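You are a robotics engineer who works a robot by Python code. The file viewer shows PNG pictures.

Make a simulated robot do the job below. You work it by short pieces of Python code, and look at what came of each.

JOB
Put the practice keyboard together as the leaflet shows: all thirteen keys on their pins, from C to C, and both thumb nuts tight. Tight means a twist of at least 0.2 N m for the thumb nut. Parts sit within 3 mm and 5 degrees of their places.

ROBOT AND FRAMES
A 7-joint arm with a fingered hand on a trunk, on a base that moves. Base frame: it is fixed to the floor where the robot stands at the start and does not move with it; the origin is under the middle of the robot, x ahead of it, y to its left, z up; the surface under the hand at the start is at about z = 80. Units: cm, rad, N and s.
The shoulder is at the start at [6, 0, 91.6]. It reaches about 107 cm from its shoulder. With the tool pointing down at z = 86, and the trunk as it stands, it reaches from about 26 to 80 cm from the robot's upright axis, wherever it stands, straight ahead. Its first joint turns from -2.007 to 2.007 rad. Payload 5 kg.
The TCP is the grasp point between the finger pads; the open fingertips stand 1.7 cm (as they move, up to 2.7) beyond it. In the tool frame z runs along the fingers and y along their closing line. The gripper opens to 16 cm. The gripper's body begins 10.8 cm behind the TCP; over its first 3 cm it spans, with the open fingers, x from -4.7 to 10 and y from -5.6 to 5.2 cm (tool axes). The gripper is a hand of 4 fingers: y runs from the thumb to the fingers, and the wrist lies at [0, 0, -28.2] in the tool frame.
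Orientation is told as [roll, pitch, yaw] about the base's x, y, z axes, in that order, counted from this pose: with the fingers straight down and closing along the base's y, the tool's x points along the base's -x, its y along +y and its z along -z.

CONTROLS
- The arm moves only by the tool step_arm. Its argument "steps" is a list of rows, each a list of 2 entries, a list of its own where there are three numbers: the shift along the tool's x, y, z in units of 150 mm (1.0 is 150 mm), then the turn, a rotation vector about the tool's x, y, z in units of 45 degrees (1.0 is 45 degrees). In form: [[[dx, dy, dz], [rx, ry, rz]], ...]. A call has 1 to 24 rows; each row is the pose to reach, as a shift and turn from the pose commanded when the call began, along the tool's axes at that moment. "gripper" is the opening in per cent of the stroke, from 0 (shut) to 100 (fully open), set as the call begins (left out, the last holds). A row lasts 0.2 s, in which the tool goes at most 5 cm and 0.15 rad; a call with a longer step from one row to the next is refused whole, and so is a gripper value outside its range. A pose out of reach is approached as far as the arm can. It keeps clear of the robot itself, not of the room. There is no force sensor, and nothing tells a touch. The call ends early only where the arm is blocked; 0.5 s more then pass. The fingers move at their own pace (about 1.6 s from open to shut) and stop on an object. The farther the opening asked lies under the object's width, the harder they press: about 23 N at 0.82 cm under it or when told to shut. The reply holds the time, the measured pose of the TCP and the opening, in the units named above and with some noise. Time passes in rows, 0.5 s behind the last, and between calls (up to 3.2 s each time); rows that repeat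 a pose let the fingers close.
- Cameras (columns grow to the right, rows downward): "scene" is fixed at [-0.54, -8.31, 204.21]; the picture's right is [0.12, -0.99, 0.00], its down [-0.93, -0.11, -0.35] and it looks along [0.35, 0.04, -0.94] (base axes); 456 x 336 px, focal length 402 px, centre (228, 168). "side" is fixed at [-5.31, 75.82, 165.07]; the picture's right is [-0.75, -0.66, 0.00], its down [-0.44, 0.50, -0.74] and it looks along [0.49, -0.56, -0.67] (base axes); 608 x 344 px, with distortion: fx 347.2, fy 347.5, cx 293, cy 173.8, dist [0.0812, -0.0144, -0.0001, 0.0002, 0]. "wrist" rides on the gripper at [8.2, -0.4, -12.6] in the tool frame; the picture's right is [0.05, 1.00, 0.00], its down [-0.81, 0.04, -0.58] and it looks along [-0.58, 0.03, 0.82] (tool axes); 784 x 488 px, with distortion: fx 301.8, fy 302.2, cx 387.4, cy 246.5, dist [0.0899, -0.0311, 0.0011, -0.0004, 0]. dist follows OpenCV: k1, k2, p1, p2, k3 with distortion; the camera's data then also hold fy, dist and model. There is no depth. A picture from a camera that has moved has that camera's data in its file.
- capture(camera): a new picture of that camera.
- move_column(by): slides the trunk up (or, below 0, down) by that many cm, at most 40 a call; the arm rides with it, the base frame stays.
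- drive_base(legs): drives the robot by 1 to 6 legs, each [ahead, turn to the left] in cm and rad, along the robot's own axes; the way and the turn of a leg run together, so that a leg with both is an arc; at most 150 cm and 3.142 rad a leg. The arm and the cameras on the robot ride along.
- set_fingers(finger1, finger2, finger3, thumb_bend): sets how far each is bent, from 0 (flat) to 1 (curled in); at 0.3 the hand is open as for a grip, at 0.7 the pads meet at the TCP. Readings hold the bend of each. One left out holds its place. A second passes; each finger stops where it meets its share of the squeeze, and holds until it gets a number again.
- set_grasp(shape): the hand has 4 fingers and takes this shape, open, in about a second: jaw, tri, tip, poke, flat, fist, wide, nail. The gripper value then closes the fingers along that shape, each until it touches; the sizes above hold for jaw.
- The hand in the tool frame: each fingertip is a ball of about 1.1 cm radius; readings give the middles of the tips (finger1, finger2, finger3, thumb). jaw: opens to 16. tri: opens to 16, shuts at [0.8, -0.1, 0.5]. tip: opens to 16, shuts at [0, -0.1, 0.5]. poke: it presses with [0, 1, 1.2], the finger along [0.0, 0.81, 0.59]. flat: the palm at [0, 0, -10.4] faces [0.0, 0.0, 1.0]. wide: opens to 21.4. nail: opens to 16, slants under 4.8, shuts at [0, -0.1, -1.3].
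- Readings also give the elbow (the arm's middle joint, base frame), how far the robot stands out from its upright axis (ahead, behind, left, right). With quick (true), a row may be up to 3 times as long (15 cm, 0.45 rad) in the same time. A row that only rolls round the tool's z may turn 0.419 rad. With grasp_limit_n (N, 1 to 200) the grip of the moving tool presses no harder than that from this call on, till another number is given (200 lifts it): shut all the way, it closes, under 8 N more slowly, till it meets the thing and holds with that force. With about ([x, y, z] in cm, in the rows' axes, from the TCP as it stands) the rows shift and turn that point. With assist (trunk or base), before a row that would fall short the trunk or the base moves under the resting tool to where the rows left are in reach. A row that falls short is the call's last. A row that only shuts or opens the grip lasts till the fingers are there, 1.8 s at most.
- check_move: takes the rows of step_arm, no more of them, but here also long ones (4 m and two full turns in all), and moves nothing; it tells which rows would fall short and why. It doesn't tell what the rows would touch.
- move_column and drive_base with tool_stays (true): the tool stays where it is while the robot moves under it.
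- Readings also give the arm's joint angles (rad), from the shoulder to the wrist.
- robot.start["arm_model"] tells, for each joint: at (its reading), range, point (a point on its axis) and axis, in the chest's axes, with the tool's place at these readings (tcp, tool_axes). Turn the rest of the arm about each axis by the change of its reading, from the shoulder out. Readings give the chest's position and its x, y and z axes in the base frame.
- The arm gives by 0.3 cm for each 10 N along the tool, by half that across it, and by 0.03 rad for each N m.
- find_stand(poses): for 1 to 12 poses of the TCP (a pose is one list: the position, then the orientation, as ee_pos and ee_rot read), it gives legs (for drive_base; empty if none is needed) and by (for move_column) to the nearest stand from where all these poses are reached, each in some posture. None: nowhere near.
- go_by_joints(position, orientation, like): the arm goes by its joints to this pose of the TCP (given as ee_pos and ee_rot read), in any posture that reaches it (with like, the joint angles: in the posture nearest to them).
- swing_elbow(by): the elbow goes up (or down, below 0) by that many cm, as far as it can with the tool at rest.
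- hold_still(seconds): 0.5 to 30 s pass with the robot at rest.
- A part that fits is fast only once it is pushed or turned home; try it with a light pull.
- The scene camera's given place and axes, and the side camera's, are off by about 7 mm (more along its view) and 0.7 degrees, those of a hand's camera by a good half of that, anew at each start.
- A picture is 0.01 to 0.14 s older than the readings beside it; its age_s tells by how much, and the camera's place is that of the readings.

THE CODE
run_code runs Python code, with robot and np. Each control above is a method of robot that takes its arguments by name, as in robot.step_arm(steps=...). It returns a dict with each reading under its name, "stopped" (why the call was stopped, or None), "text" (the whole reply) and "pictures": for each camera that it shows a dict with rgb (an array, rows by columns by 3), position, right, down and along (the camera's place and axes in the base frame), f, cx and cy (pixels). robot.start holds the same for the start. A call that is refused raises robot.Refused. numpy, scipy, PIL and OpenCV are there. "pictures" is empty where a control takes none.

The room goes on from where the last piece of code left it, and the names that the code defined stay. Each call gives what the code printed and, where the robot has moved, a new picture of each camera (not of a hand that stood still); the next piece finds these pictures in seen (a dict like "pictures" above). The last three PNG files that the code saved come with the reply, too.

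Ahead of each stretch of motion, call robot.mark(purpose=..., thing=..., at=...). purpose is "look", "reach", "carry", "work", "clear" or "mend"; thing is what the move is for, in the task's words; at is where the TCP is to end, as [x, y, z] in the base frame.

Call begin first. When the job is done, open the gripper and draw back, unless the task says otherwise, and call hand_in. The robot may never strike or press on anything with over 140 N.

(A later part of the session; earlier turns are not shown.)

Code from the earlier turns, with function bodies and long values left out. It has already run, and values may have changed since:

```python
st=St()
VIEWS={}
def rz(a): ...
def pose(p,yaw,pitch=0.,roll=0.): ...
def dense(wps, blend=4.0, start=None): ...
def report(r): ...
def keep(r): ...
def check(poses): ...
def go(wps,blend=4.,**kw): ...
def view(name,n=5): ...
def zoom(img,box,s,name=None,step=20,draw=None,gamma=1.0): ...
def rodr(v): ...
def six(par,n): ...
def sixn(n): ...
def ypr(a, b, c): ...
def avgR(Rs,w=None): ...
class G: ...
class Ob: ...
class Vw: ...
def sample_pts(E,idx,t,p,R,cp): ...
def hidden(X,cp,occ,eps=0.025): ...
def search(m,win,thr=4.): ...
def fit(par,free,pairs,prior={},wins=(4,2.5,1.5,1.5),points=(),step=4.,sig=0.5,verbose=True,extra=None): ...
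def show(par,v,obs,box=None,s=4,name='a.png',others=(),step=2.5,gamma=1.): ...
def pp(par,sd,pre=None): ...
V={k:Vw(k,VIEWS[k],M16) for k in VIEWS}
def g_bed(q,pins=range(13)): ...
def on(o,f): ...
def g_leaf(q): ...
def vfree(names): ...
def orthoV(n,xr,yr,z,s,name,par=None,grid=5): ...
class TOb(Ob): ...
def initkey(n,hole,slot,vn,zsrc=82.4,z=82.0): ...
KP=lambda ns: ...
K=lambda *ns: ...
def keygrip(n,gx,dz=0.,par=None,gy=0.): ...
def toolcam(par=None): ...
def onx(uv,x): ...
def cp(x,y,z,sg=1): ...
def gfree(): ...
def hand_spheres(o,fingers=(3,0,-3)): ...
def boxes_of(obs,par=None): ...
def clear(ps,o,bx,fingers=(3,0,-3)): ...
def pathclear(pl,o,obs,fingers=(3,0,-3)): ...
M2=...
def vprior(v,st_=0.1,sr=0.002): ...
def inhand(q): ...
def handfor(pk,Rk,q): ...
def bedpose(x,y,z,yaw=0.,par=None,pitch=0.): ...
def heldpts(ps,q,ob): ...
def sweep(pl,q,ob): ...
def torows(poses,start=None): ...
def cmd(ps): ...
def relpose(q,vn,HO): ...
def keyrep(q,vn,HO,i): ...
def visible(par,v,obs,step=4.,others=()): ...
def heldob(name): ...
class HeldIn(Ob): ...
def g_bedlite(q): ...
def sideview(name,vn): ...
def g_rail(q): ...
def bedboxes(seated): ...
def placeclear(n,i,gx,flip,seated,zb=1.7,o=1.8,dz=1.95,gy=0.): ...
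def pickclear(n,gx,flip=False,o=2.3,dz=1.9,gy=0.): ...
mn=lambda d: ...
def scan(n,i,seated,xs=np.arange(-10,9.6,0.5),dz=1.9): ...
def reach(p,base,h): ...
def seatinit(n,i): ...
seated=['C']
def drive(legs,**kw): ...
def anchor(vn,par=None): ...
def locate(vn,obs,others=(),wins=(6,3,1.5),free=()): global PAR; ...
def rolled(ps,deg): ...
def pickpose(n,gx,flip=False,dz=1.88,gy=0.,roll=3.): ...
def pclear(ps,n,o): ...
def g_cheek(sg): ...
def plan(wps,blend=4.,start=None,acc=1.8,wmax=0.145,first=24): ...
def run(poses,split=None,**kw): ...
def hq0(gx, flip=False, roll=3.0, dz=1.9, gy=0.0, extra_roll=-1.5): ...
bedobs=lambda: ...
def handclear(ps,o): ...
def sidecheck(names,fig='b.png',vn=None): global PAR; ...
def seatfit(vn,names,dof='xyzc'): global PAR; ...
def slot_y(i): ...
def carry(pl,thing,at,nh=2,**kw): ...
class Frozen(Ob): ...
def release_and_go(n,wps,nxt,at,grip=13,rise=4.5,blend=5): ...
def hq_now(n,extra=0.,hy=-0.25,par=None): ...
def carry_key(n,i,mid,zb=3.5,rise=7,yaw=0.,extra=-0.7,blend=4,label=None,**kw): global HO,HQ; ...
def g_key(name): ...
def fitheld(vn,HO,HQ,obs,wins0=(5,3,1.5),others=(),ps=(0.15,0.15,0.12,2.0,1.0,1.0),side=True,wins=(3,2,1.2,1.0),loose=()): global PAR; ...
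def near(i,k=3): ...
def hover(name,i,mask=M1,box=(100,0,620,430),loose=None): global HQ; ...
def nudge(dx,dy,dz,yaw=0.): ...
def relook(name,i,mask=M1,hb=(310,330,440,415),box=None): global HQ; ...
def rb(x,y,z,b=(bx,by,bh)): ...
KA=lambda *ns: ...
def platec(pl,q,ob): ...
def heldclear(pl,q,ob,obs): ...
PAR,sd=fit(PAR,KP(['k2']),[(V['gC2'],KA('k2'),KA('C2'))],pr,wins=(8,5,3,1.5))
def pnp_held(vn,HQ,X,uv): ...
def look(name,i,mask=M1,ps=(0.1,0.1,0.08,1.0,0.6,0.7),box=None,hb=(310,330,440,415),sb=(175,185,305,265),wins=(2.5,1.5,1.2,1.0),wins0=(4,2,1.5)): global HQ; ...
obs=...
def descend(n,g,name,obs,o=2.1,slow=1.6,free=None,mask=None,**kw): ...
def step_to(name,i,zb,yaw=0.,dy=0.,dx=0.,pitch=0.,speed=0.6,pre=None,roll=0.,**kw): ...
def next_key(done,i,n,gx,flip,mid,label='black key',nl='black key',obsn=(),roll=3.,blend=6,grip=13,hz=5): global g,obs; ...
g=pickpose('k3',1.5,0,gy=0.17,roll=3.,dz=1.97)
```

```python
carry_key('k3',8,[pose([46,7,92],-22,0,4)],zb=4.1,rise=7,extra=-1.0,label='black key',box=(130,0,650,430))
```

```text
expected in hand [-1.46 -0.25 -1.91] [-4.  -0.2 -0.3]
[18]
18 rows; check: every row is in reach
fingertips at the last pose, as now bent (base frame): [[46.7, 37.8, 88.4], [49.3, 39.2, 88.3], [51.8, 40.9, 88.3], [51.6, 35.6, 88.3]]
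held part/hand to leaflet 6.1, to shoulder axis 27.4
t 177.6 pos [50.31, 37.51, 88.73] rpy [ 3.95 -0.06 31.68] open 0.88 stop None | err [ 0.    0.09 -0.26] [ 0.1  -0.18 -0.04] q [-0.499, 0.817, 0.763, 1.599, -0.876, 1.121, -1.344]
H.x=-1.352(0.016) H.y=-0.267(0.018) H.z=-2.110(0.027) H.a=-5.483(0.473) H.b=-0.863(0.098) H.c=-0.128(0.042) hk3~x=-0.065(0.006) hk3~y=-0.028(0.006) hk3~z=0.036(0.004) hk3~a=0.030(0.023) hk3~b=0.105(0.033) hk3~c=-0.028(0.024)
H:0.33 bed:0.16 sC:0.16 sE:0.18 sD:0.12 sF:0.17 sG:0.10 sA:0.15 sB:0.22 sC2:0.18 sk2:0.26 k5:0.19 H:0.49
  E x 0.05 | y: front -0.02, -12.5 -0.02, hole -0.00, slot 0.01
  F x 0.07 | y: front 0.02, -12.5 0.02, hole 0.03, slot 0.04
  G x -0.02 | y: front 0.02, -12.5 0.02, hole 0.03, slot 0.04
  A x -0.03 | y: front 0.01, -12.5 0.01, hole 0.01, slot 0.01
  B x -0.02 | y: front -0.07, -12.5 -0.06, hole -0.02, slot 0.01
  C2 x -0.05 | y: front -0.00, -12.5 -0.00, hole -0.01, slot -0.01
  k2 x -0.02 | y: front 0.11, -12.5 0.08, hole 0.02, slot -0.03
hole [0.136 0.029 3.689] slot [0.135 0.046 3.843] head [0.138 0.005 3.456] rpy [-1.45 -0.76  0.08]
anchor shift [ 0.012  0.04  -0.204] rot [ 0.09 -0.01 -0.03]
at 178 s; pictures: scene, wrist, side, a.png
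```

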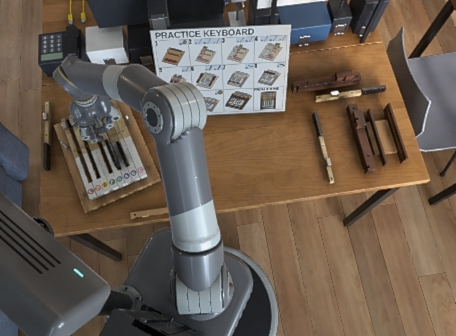

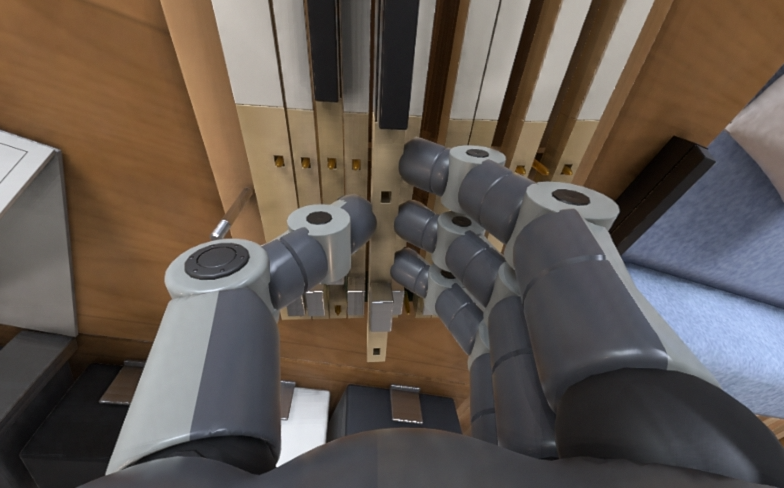

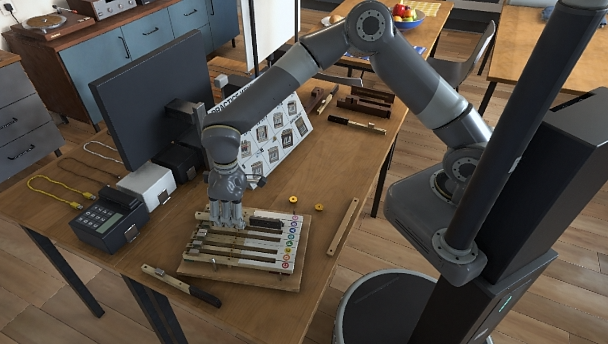

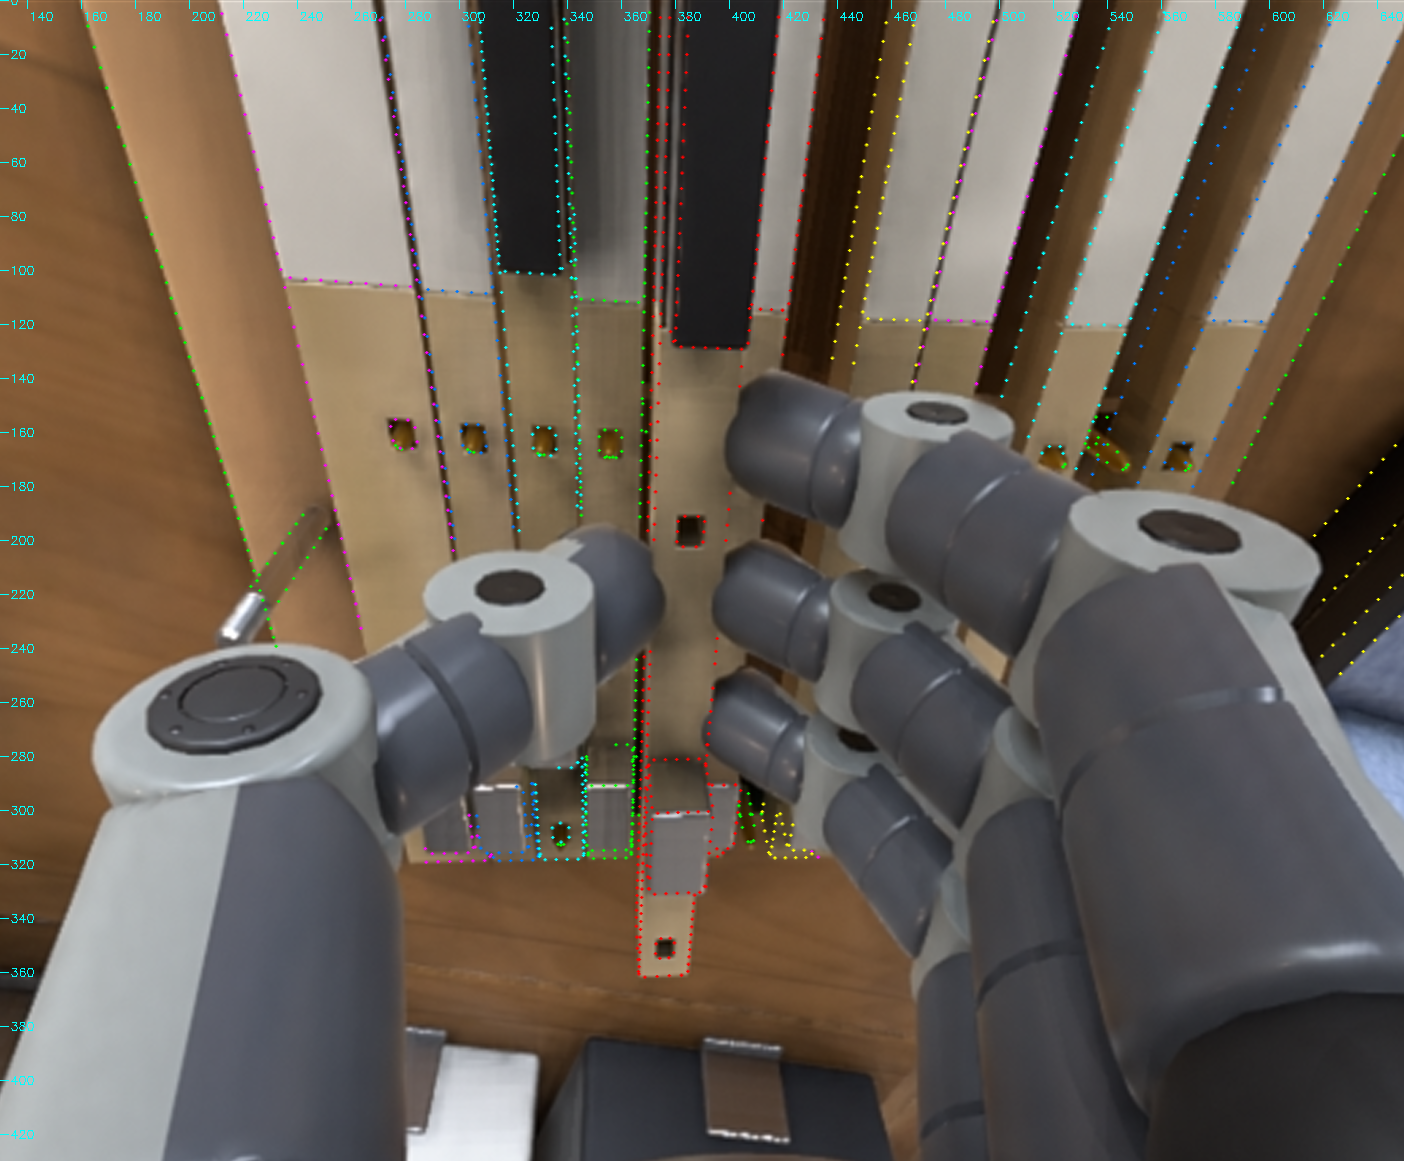

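```python
step_to('sk31',8,2.55,yaw=0.0,dx=0.03,dy=0.02,speed=0.7,pre=3.5,hb=(330,280,440,370),sb=(175,190,305,270))
```

```text
hand clearance {'pins': (0.83, 'T')}
t 178.7 pos [50.38, 37.44, 87.64] rpy [ 5.39  1.03 31.74] open 0.88 stop None | err [0.1  0.07 0.01] [-0.18  0.1   0.11] q [-0.489, 0.846, 0.764, 1.587, -0.866, 1.115, -1.365]
H.x=-1.332(0.014) H.y=-0.277(0.016) H.z=-2.143(0.025) H.a=-5.808(0.440) H.b=-1.004(0.093) H.c=-0.120(0.038) sk31~x=-0.017(0.003) sk31~y=-0.017(0.003) sk31~z=-0.082(0.004) sk31~a=-0.055(0.020) sk31~b=0.121(0.030) sk31~c=-0.033(0.016)
H:0.38 bed:0.14 sC:0.18 sE:0.29 sD:0.13 sF:0.28 sG:0.15 sA:0.28 sB:0.29 sC2:0.17 sk2:0.26 k5:0.25 H:0.34
  G x -0.01 | y: front 0.02, -12.5 0.02, hole 0.03, slot 0.04
  A x -0.03 | y: front -0.01, -12.5 -0.01, hole -0.00, slot -0.00
  k2 x -0.02 | y: front 0.09, -12.5 0.07, hole 0.02, slot -0.02
hole [ 0.15  -0.024  2.494] slot [ 0.15  -0.     2.474] head [ 0.15  -0.059  2.525] rpy [-0.46  0.1   0.11]
anchor shift [ 0.108  0.033 -0.028] rot [-0.24  0.14  0.12]
at 179 s; pictures: scene, wrist, side, a.png
```

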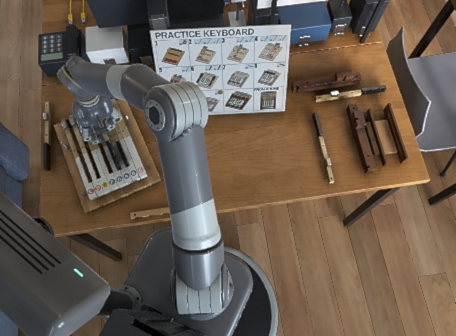

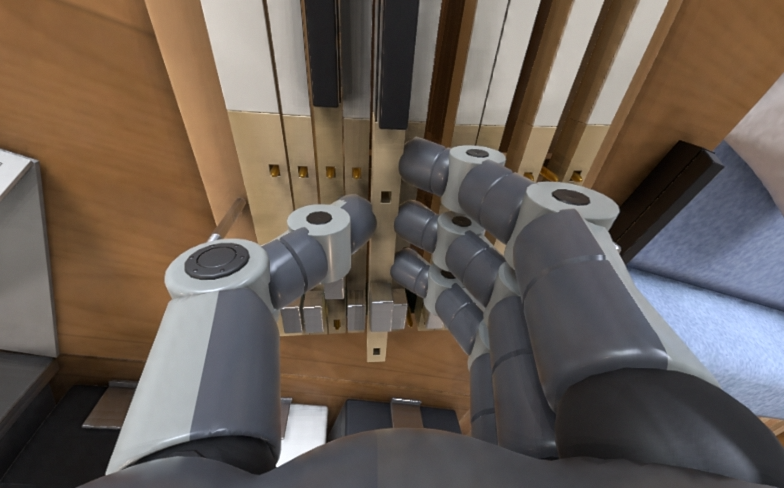

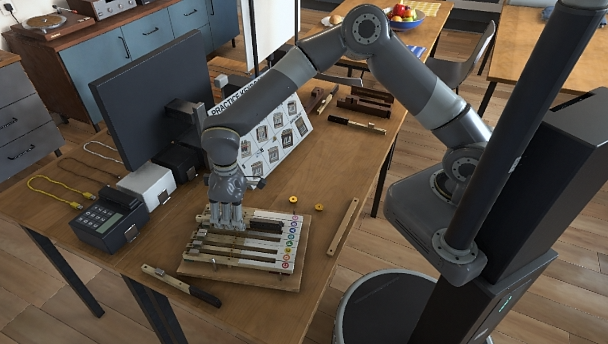

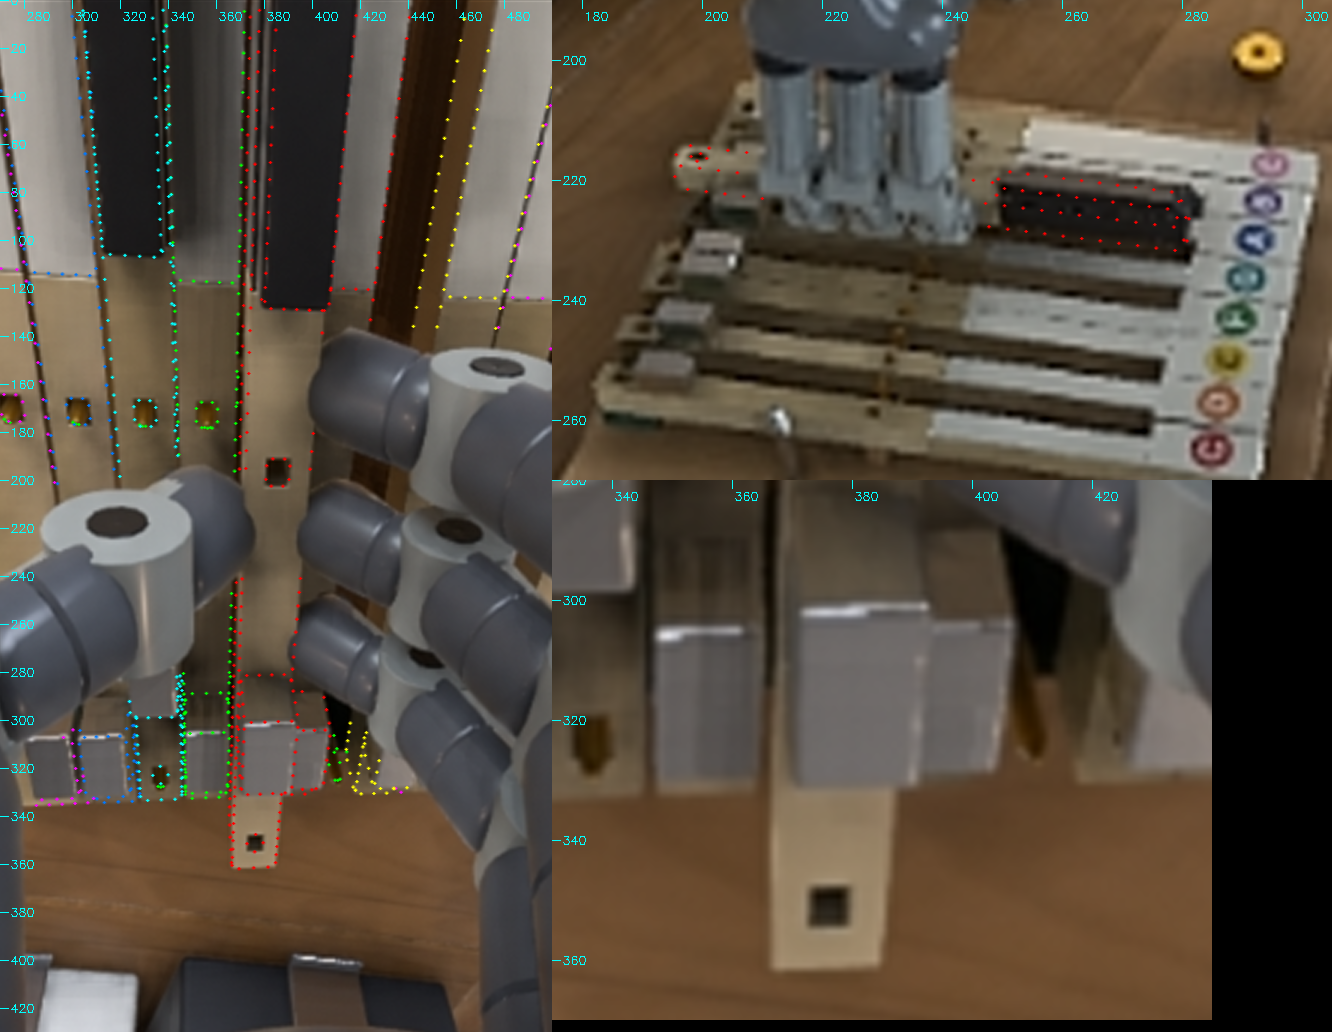

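```python
robot.mark(purpose='carry',thing='black key',at=list(map(float,st.p-[0,0,0.9])))
step_to('sk32',8,1.60,yaw=0.05,dx=0.07,dy=0.01,speed=0.5,pre=2.42,roll=0.0,hb=(330,280,440,370),sb=(175,190,305,270))
```

```text
hand clearance {'pins': (0.24, 'T'), 'G': (0.39, '3'), 'A': (0.08, 'T'), 'B': (0.96, 'T'), 'k2': (0.14, 'T')}
t 179.3 pos [50.28, 37.39, 86.92] rpy [ 5.79  0.8  31.28] open 0.88 stop None | err [-0.03  0.02  0.21] [ 0.08 -0.17 -0.41] q [-0.485, 0.855, 0.761, 1.599, -0.862, 1.087, -1.346]
H.x=-1.333(0.014) H.y=-0.270(0.013) H.z=-2.141(0.025) H.a=-5.586(0.377) H.b=-0.992(0.091) H.c=-0.125(0.037) sk32~x=-0.035(0.003) sk32~y=-0.022(0.003) sk32~z=-0.082(0.003) sk32~a=0.000(0.019) sk32~b=0.091(0.027) sk32~c=-0.059(0.016)
H:0.31 bed:0.12 sC:0.19 sE:0.22 sD:0.14 sF:0.30 sG:0.18 sA:0.27 sB:0.32 sC2:0.21 sk2:0.26 k5:0.31 H:0.35
  G x -0.02 | y: front 0.03, -12.5 0.03, hole 0.03, slot 0.03
  A x -0.03 | y: front 0.00, -12.5 0.00, hole 0.00, slot 0.00
  k2 x -0.03 | y: front 0.08, -12.5 0.06, hole 0.02, slot -0.02
hole [ 3.000e-02 -1.000e-03  1.719e+00] slot [ 0.03  -0.085  1.744] head [0.031 0.127 1.682] rpy [ 0.21 -0.12 -0.42]
anchor shift [-0.021 -0.047  0.12 ] rot [ 0.06 -0.12 -0.46]
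at 179 s; pictures: scene, wrist, side, a.png
```

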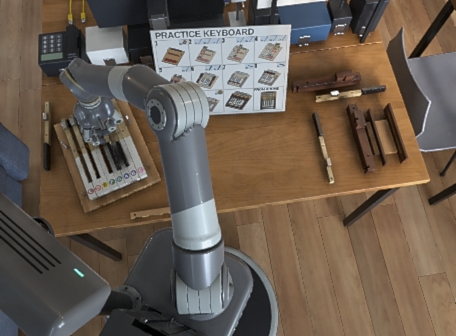

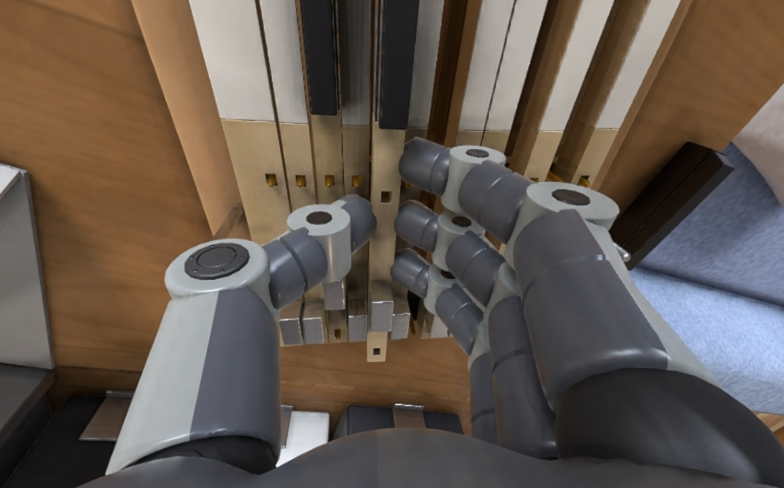

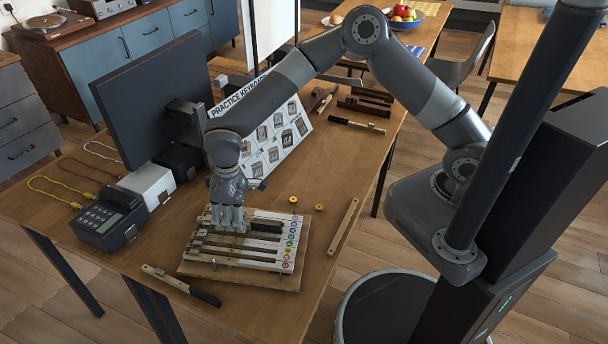

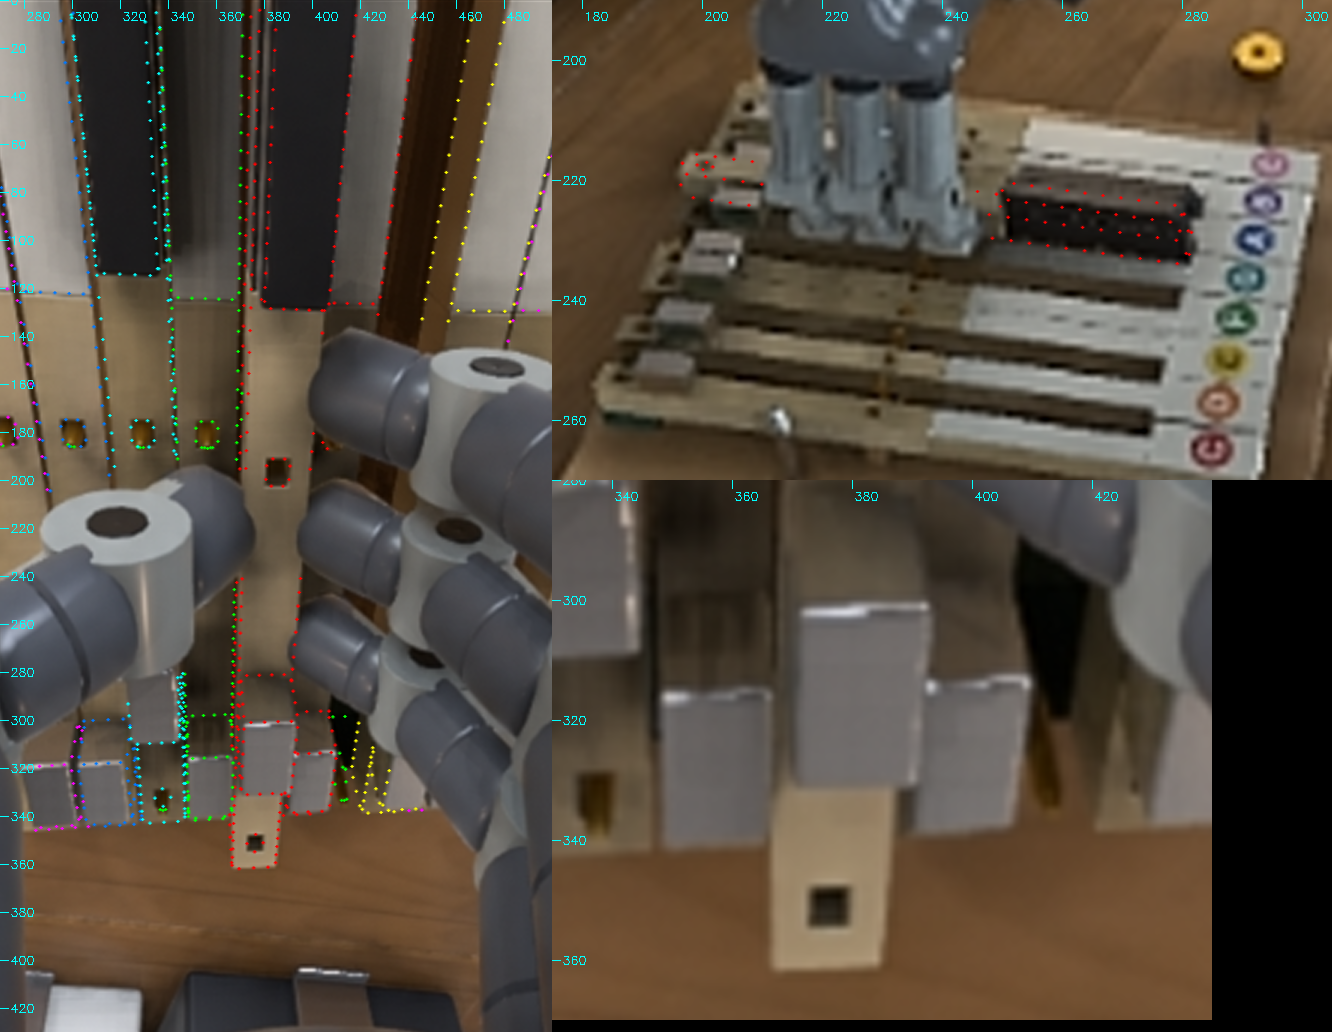

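```python
next_key('k3',8,'k1',1.5,0,[pose([50,10,92],-45,0,3),pose([52,-18,92],-120,0,3)],obsn=('cR','k4','cL'))
```

```text
30 rows; check: every row is in reach
fingertips at the last pose, as now bent (base frame): [[57.5, -35.4, 86.3], [54.6, -36.1, 86.3], [51.7, -36.9, 86.3], [53.8, -33.2, 86.5]]
t 180.6 pos [50.25, 37.52, 86.91] rpy [ 5.84  0.74 31.4 ] open 2.19 stop None | err [-0.04  0.2   0.05] [ 0.09 -0.07  0.16] q [-0.485, 0.855, 0.763, 1.6, -0.86, 1.086, -1.346]
t 184.1 pos [50.66, 2.23, 91.92] rpy [  3.27   0.17 -65.43] open 2.08 stop None | err [ 0.1   0.06 -0.08] [ 0.27 -0.17  0.55] q [0.012, 0.346, 0.483, 2.11, -0.426, 0.791, -0.365]
t 187.6 pos [53.88, -34.87, 86.98] rpy [   3.04   -0.17 -165.41] open 2.08 stop None | err [-0.07  0.04  0.1 ] [-0.08  0.16  0.08] q [0.208, 0.665, -0.031, 1.669, -0.265, 0.901, 0.524]
k3 height at head 0.14, balance 0.03, rear -0.05
  pk1/k1 n=279 med 0.21 in0.5 0.80;  pk1/cR n=88 med 0.14 in0.5 0.88;
moved {'k1.x': -0.04, 'k1.y': 0.03, 'k1.c': 0.37}
pk1~x=0.047(0.019) pk1~y=-0.115(0.023) pk1~z=-0.004(0.024) pk1~a=-0.096(0.091) pk1~b=-0.098(0.067) pk1~c=0.003(0.091)
anchor shift [ 0.033 -0.046  0.1  ] rot [-0.16  0.09 -0.01]
at 188 s; pictures: scene, wrist, side, b.png, a.png
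```

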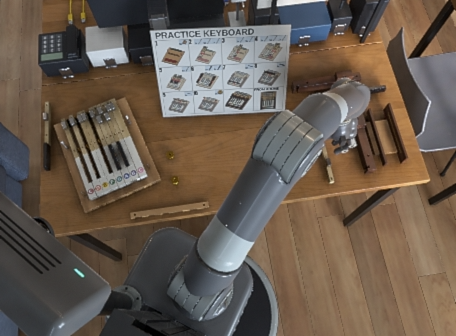

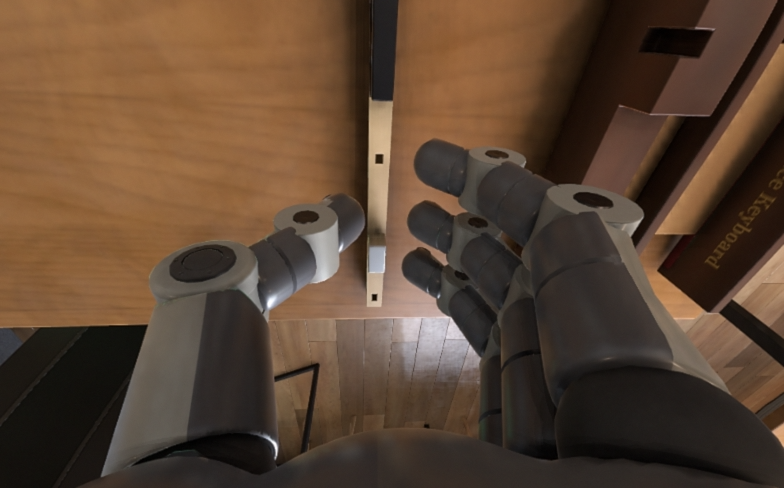

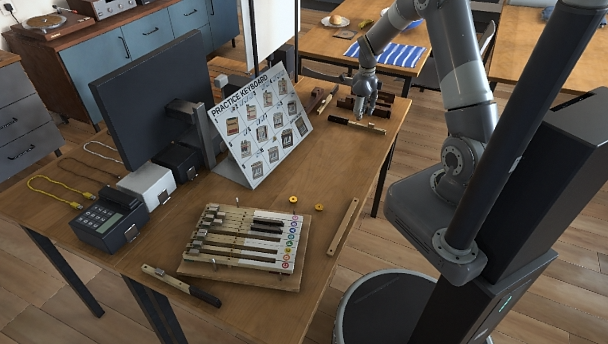

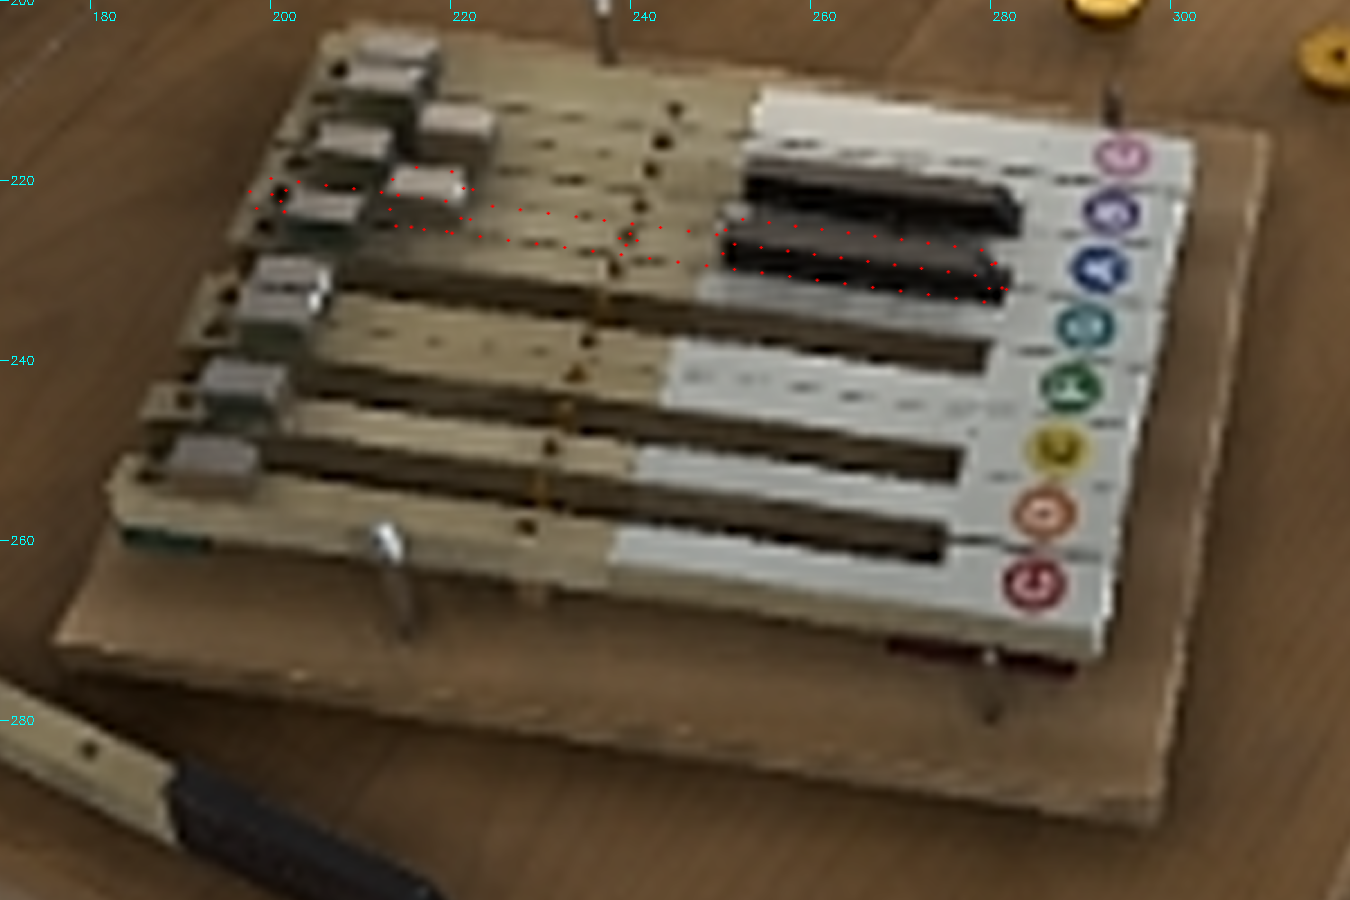

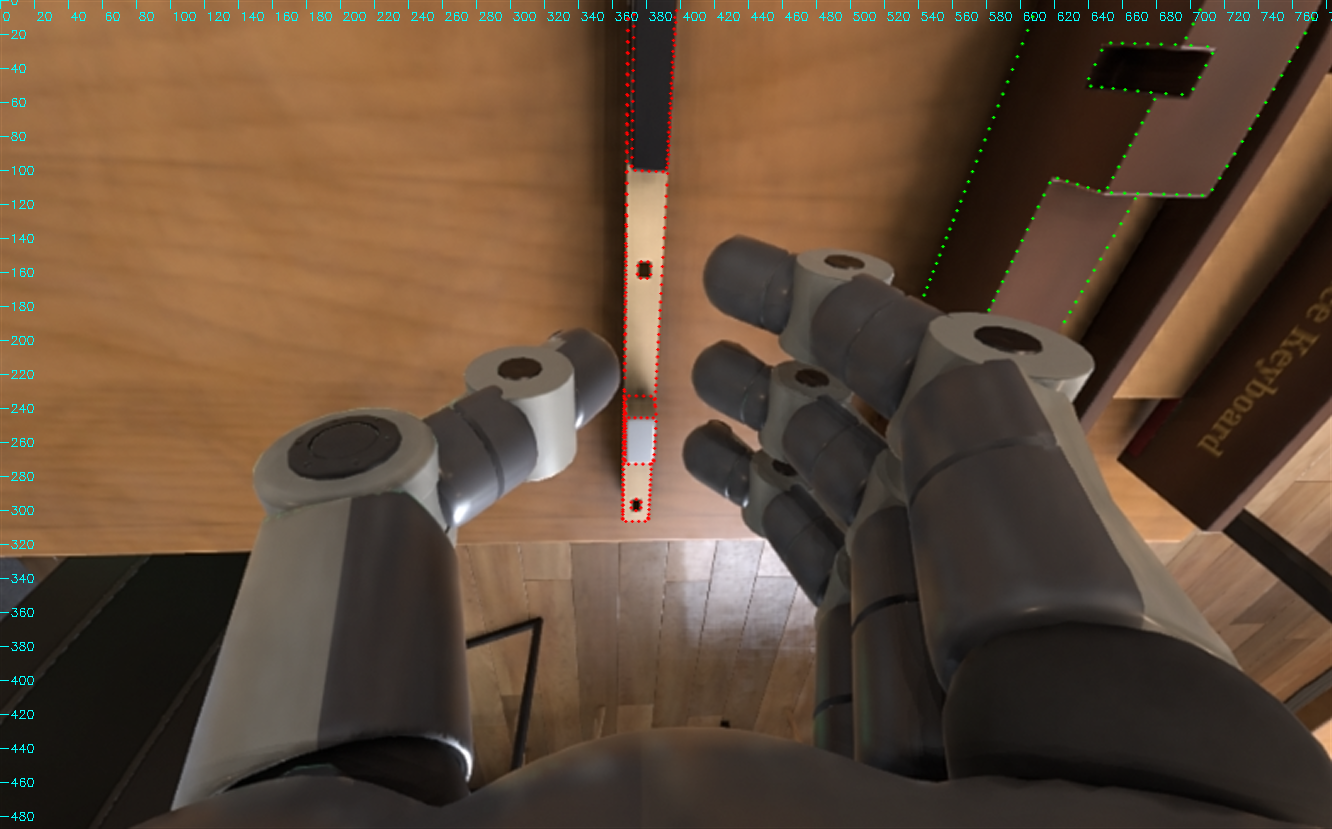

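```python
g=pickpose('k1',1.5,0,gy=0.17,roll=3.,dz=1.95)
descend('k1',g,'gk1',obs[:2])
show(PAR,V['gk1'],obs,(200,0,784,488),2,'a.png',step=4)
```

```text
clear {}
4 rows; check: every row is in reach
fingertips at the last pose, as now bent (base frame): [[57.3, -36.2, 81.4], [54.4, -36.9, 81.4], [51.5, -37.6, 81.4], [53.3, -32.6, 81.3]]
t 188.6 pos [53.94, -34.75, 82.11] rpy [   2.92   -0.29 -165.36] open 2.14 stop None | err [0.03 0.16 0.28] [ 0.    0.3  -0.23] q [0.208, 0.747, -0.031, 1.674, -0.234, 0.796, 0.555]
  gk1/k1 n=336 med 0.29 in0.5 0.67;  gk1/cR n=55 med 0.07 in0.5 0.96;
moved {'k1.x': 0.03, 'k1.y': -0.02, 'k1.c': 0.04}
gk1~x=-0.031(0.017) gk1~y=-0.175(0.030) gk1~z=-0.070(0.021) gk1~a=0.036(0.076) gk1~b=-0.001(0.068) gk1~c=-0.025(0.095)
anchor shift [-0.023 -0.04   0.229] rot [ 0.03  0.2  -0.3 ]
TCP in part frame [1.56 0.18 2.08] rpy [   2.92   -0.19 -165.43]
at 189 s; pictures: scene, wrist, side, a.png
```

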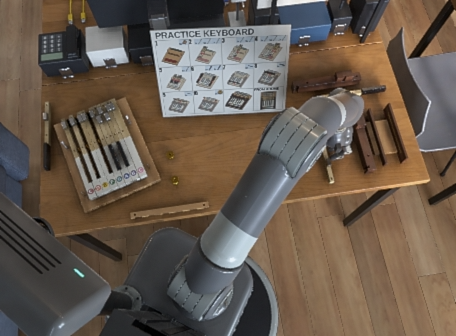

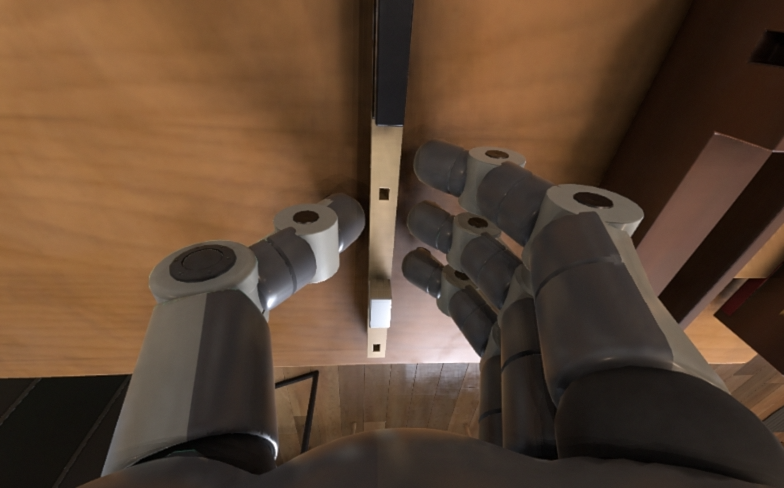

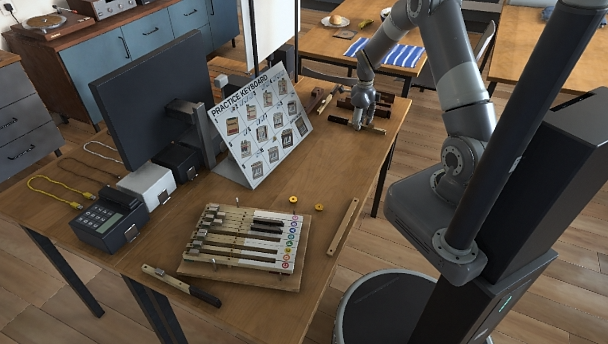

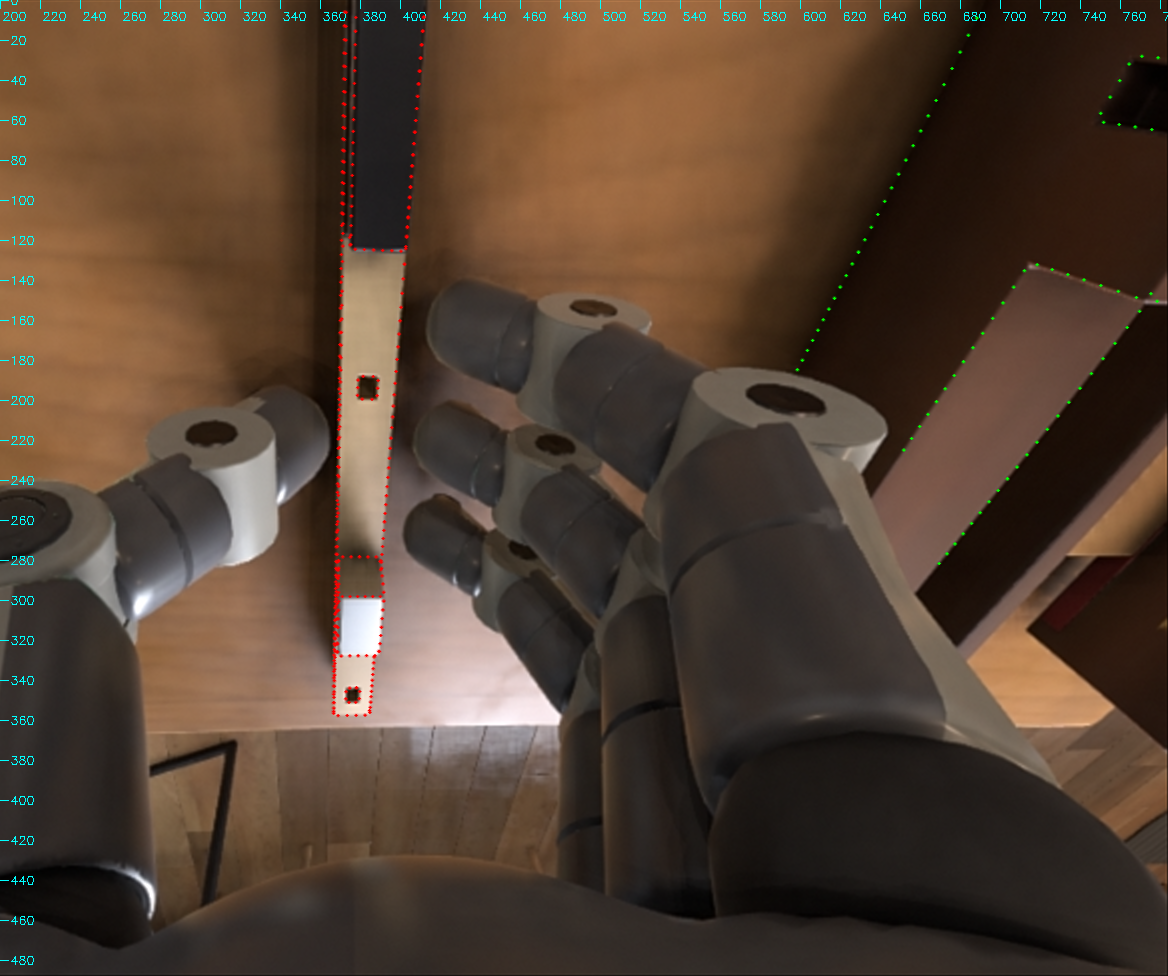

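```python
carry_key('k1',6,[pose([51,-20,92],-128,0,4),pose([48,10,92],-45,0,4)],zb=4.2,rise=7.5,extra=-1.4,blend=6,label='black key',box=(130,0,650,430))
```

```text
expected in hand [-1.56 -0.25 -1.98] [-4.3  0.2  0.3]
[15, 16]
31 rows; check: every row is in reach
fingertips at the last pose, as now bent (base frame): [[45.0, 40.1, 88.4], [47.5, 41.7, 88.4], [50.2, 43.1, 88.4], [49.8, 37.9, 88.3]]
held part/hand to leaflet 5.9, to shoulder axis 35.9
t 192.9 pos [48.56, 1.61, 91.68] rpy [  4.13   0.11 -67.67] open 0.89 stop None | err [-0.27 -0.05 -0.32] [ 0.15 -0.07  0.41] q [0.038, 0.297, 0.492, 2.192, -0.386, 0.726, -0.332]
t 196.5 pos [48.94, 40.06, 88.89] rpy [ 4.13 -0.46 31.  ] open 0.9 stop None | err [-0.04  0.28 -0.28] [-0.03 -0.33 -0.09] q [-0.541, 0.824, 0.773, 1.588, -0.89, 1.119, -1.281]
H.x=-1.408(0.016) H.y=-0.263(0.019) H.z=-2.119(0.028) H.a=-3.793(0.473) H.b=-0.384(0.099) H.c=0.294(0.046) hk1~x=-0.051(0.005) hk1~y=-0.040(0.005) hk1~z=-0.048(0.003) hk1~a=-0.046(0.027) hk1~b=0.161(0.030) hk1~c=0.027(0.021)
H:0.40 bed:0.11 sC:0.14 sE:0.22 sD:0.11 sF:0.19 sG:0.15 sA:0.21 sB:0.27 sC2:0.20 sk2:0.28 sk3:0.40 k5:0.24 H:0.44
  E x 0.05 | y: front -0.00, -12.5 -0.00, hole -0.00, slot -0.00
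  D x 0.04 | y: front -0.08, -12.5 -0.06, hole -0.02, slot 0.02
  F x 0.08 | y: front 0.01, -12.5 0.01, hole 0.02, slot 0.03
  G x -0.01 | y: front 0.03, -12.5 0.03, hole 0.04, slot 0.04
  A x -0.02 | y: front 0.04, -12.5 0.03, hole -0.00, slot -0.04
  B x -0.02 | y: front -0.07, -12.5 -0.06, hole -0.02, slot 0.01
  k2 x -0.02 | y: front -0.09, -12.5 -0.08, hole -0.05, slot -0.03
  k3 x 0.04 | y: front 0.04, -12.5 0.02, hole -0.03, slot -0.07
hole [0.175 0.135 3.792] slot [0.174 0.114 3.932] head [0.177 0.167 3.581] rpy [ 0.37 -0.69 -0.1 ]
anchor shift [-0.06   0.131 -0.269] rot [-0.08 -0.16 -0.03]
at 196 s; pictures: scene, wrist, side, a.png
```

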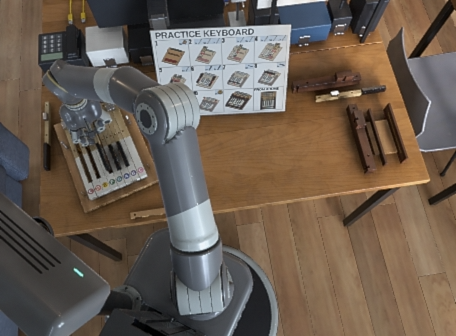

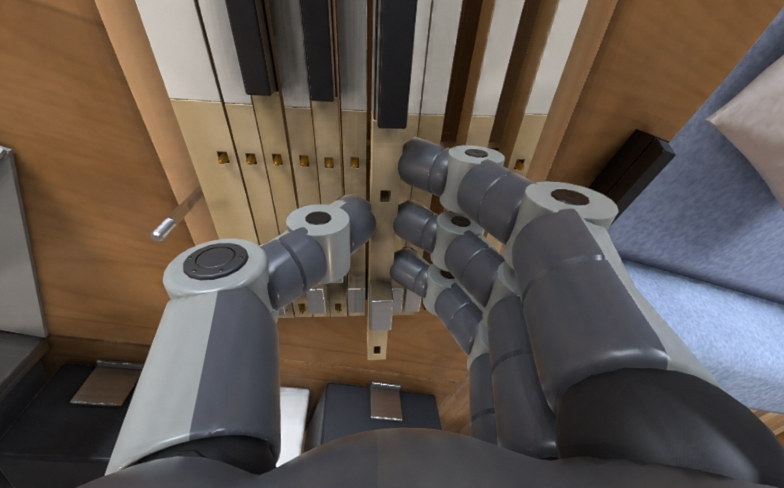

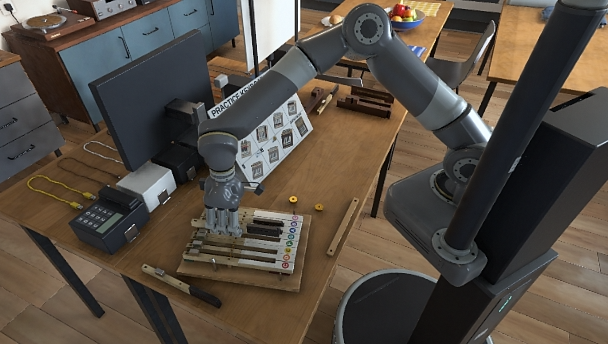

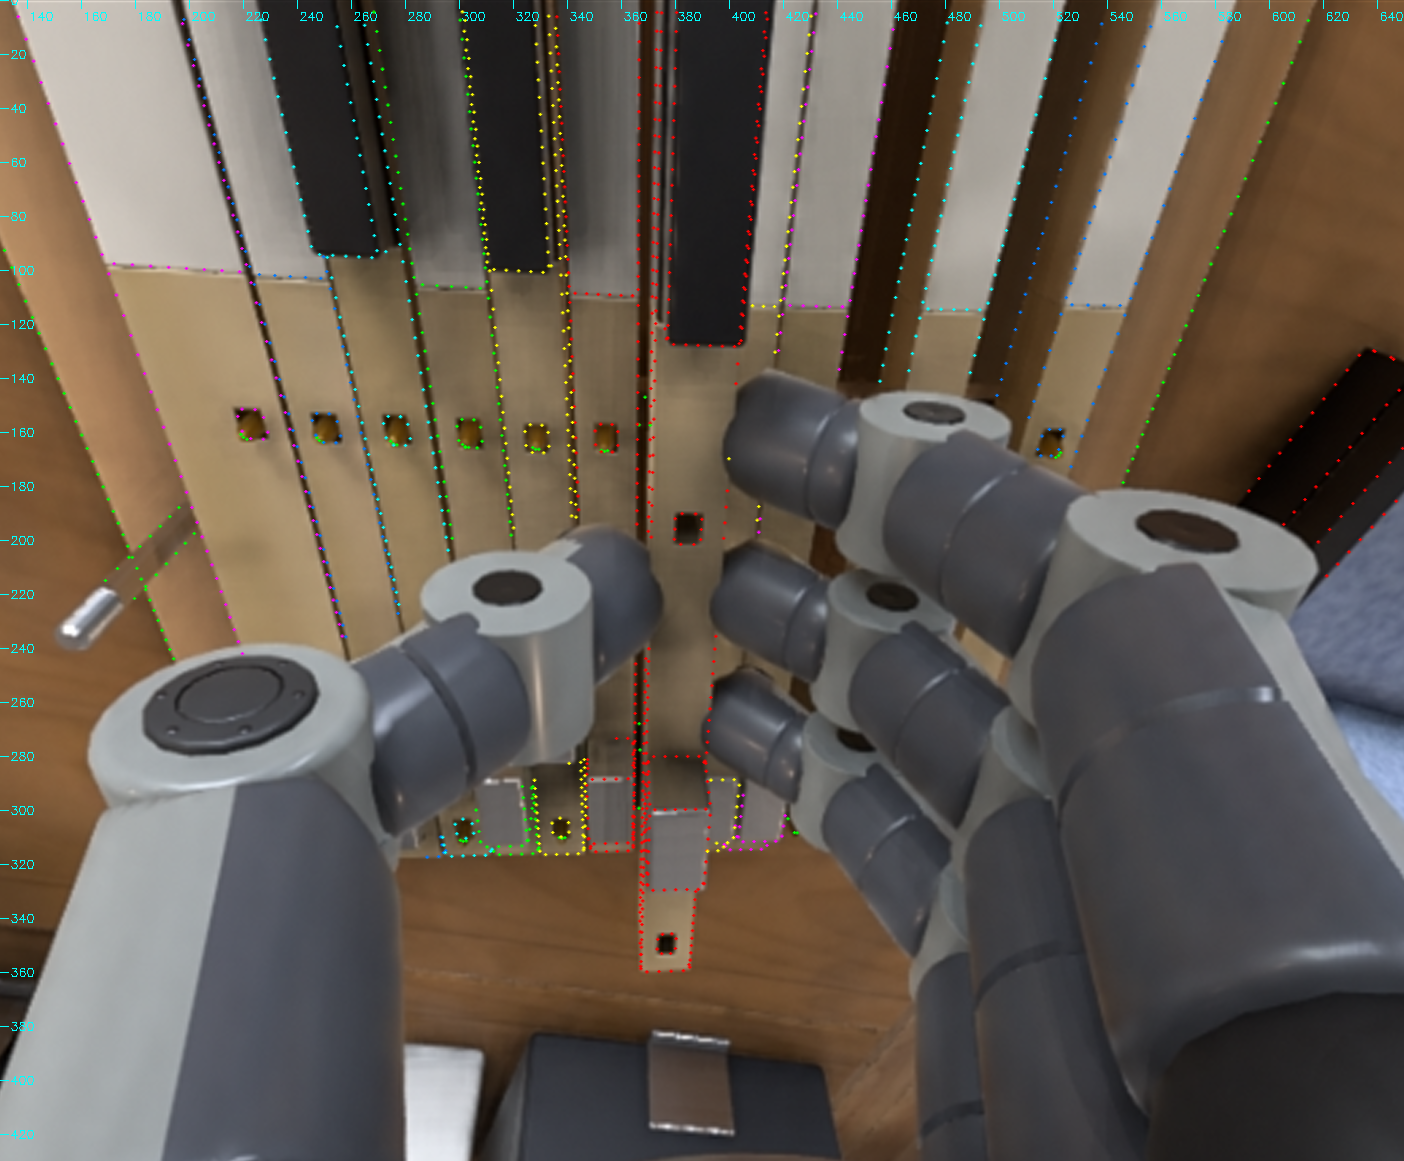

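```python
step_to('sk11',6,2.55,yaw=0.0,dx=0.05,dy=0.03,speed=0.7,pre=3.55,hb=(330,280,440,370),sb=(175,190,305,270))
```

```text
hand clearance {'pins': (0.91, 'T')}
t 197.4 pos [48.88, 39.79, 88.01] rpy [ 3.67 -0.06 31.46] open 0.91 stop None | err [0.   0.   0.36] [ 0.13 -0.46  0.3 ] q [-0.552, 0.84, 0.759, 1.585, -0.901, 1.117, -1.279]
H.x=-1.637(0.017) H.y=-0.260(0.016) H.z=-1.783(0.030) H.a=-4.523(0.410) H.b=-0.163(0.119) H.c=0.105(0.053) sk11~x=-0.033(0.004) sk11~y=-0.027(0.003) sk11~z=-0.086(0.003) sk11~a=0.227(0.021) sk11~b=0.033(0.028) sk11~c=-0.180(0.017)
H:0.33 bed:0.12 sC:0.16 sE:0.39 sD:0.13 sF:0.14 sG:0.32 sA:0.29 sB:0.27 sC2:0.15 sk2:0.31 sk3:0.39 k5:0.19 H:0.72
  E x 0.05 | y: front -0.00, -12.5 -0.00, hole -0.00, slot -0.00
  F x 0.06 | y: front 0.01, -12.5 0.01, hole 0.02, slot 0.03
  G x -0.01 | y: front 0.07, -12.5 0.06, hole 0.03, slot -0.00
  k3 x 0.03 | y: front 0.02, -12.5 0.01, hole -0.01, slot -0.04
hole [-0.186 -0.1    3.12 ] slot [-0.186 -0.133  3.166] head [-0.186 -0.051  3.051] rpy [-0.72 -0.23 -0.16]
anchor shift [ 0.038 -0.107  0.247] rot [ 0.25 -0.39  0.01]
at 197 s; pictures: scene, wrist, side, a.png
```

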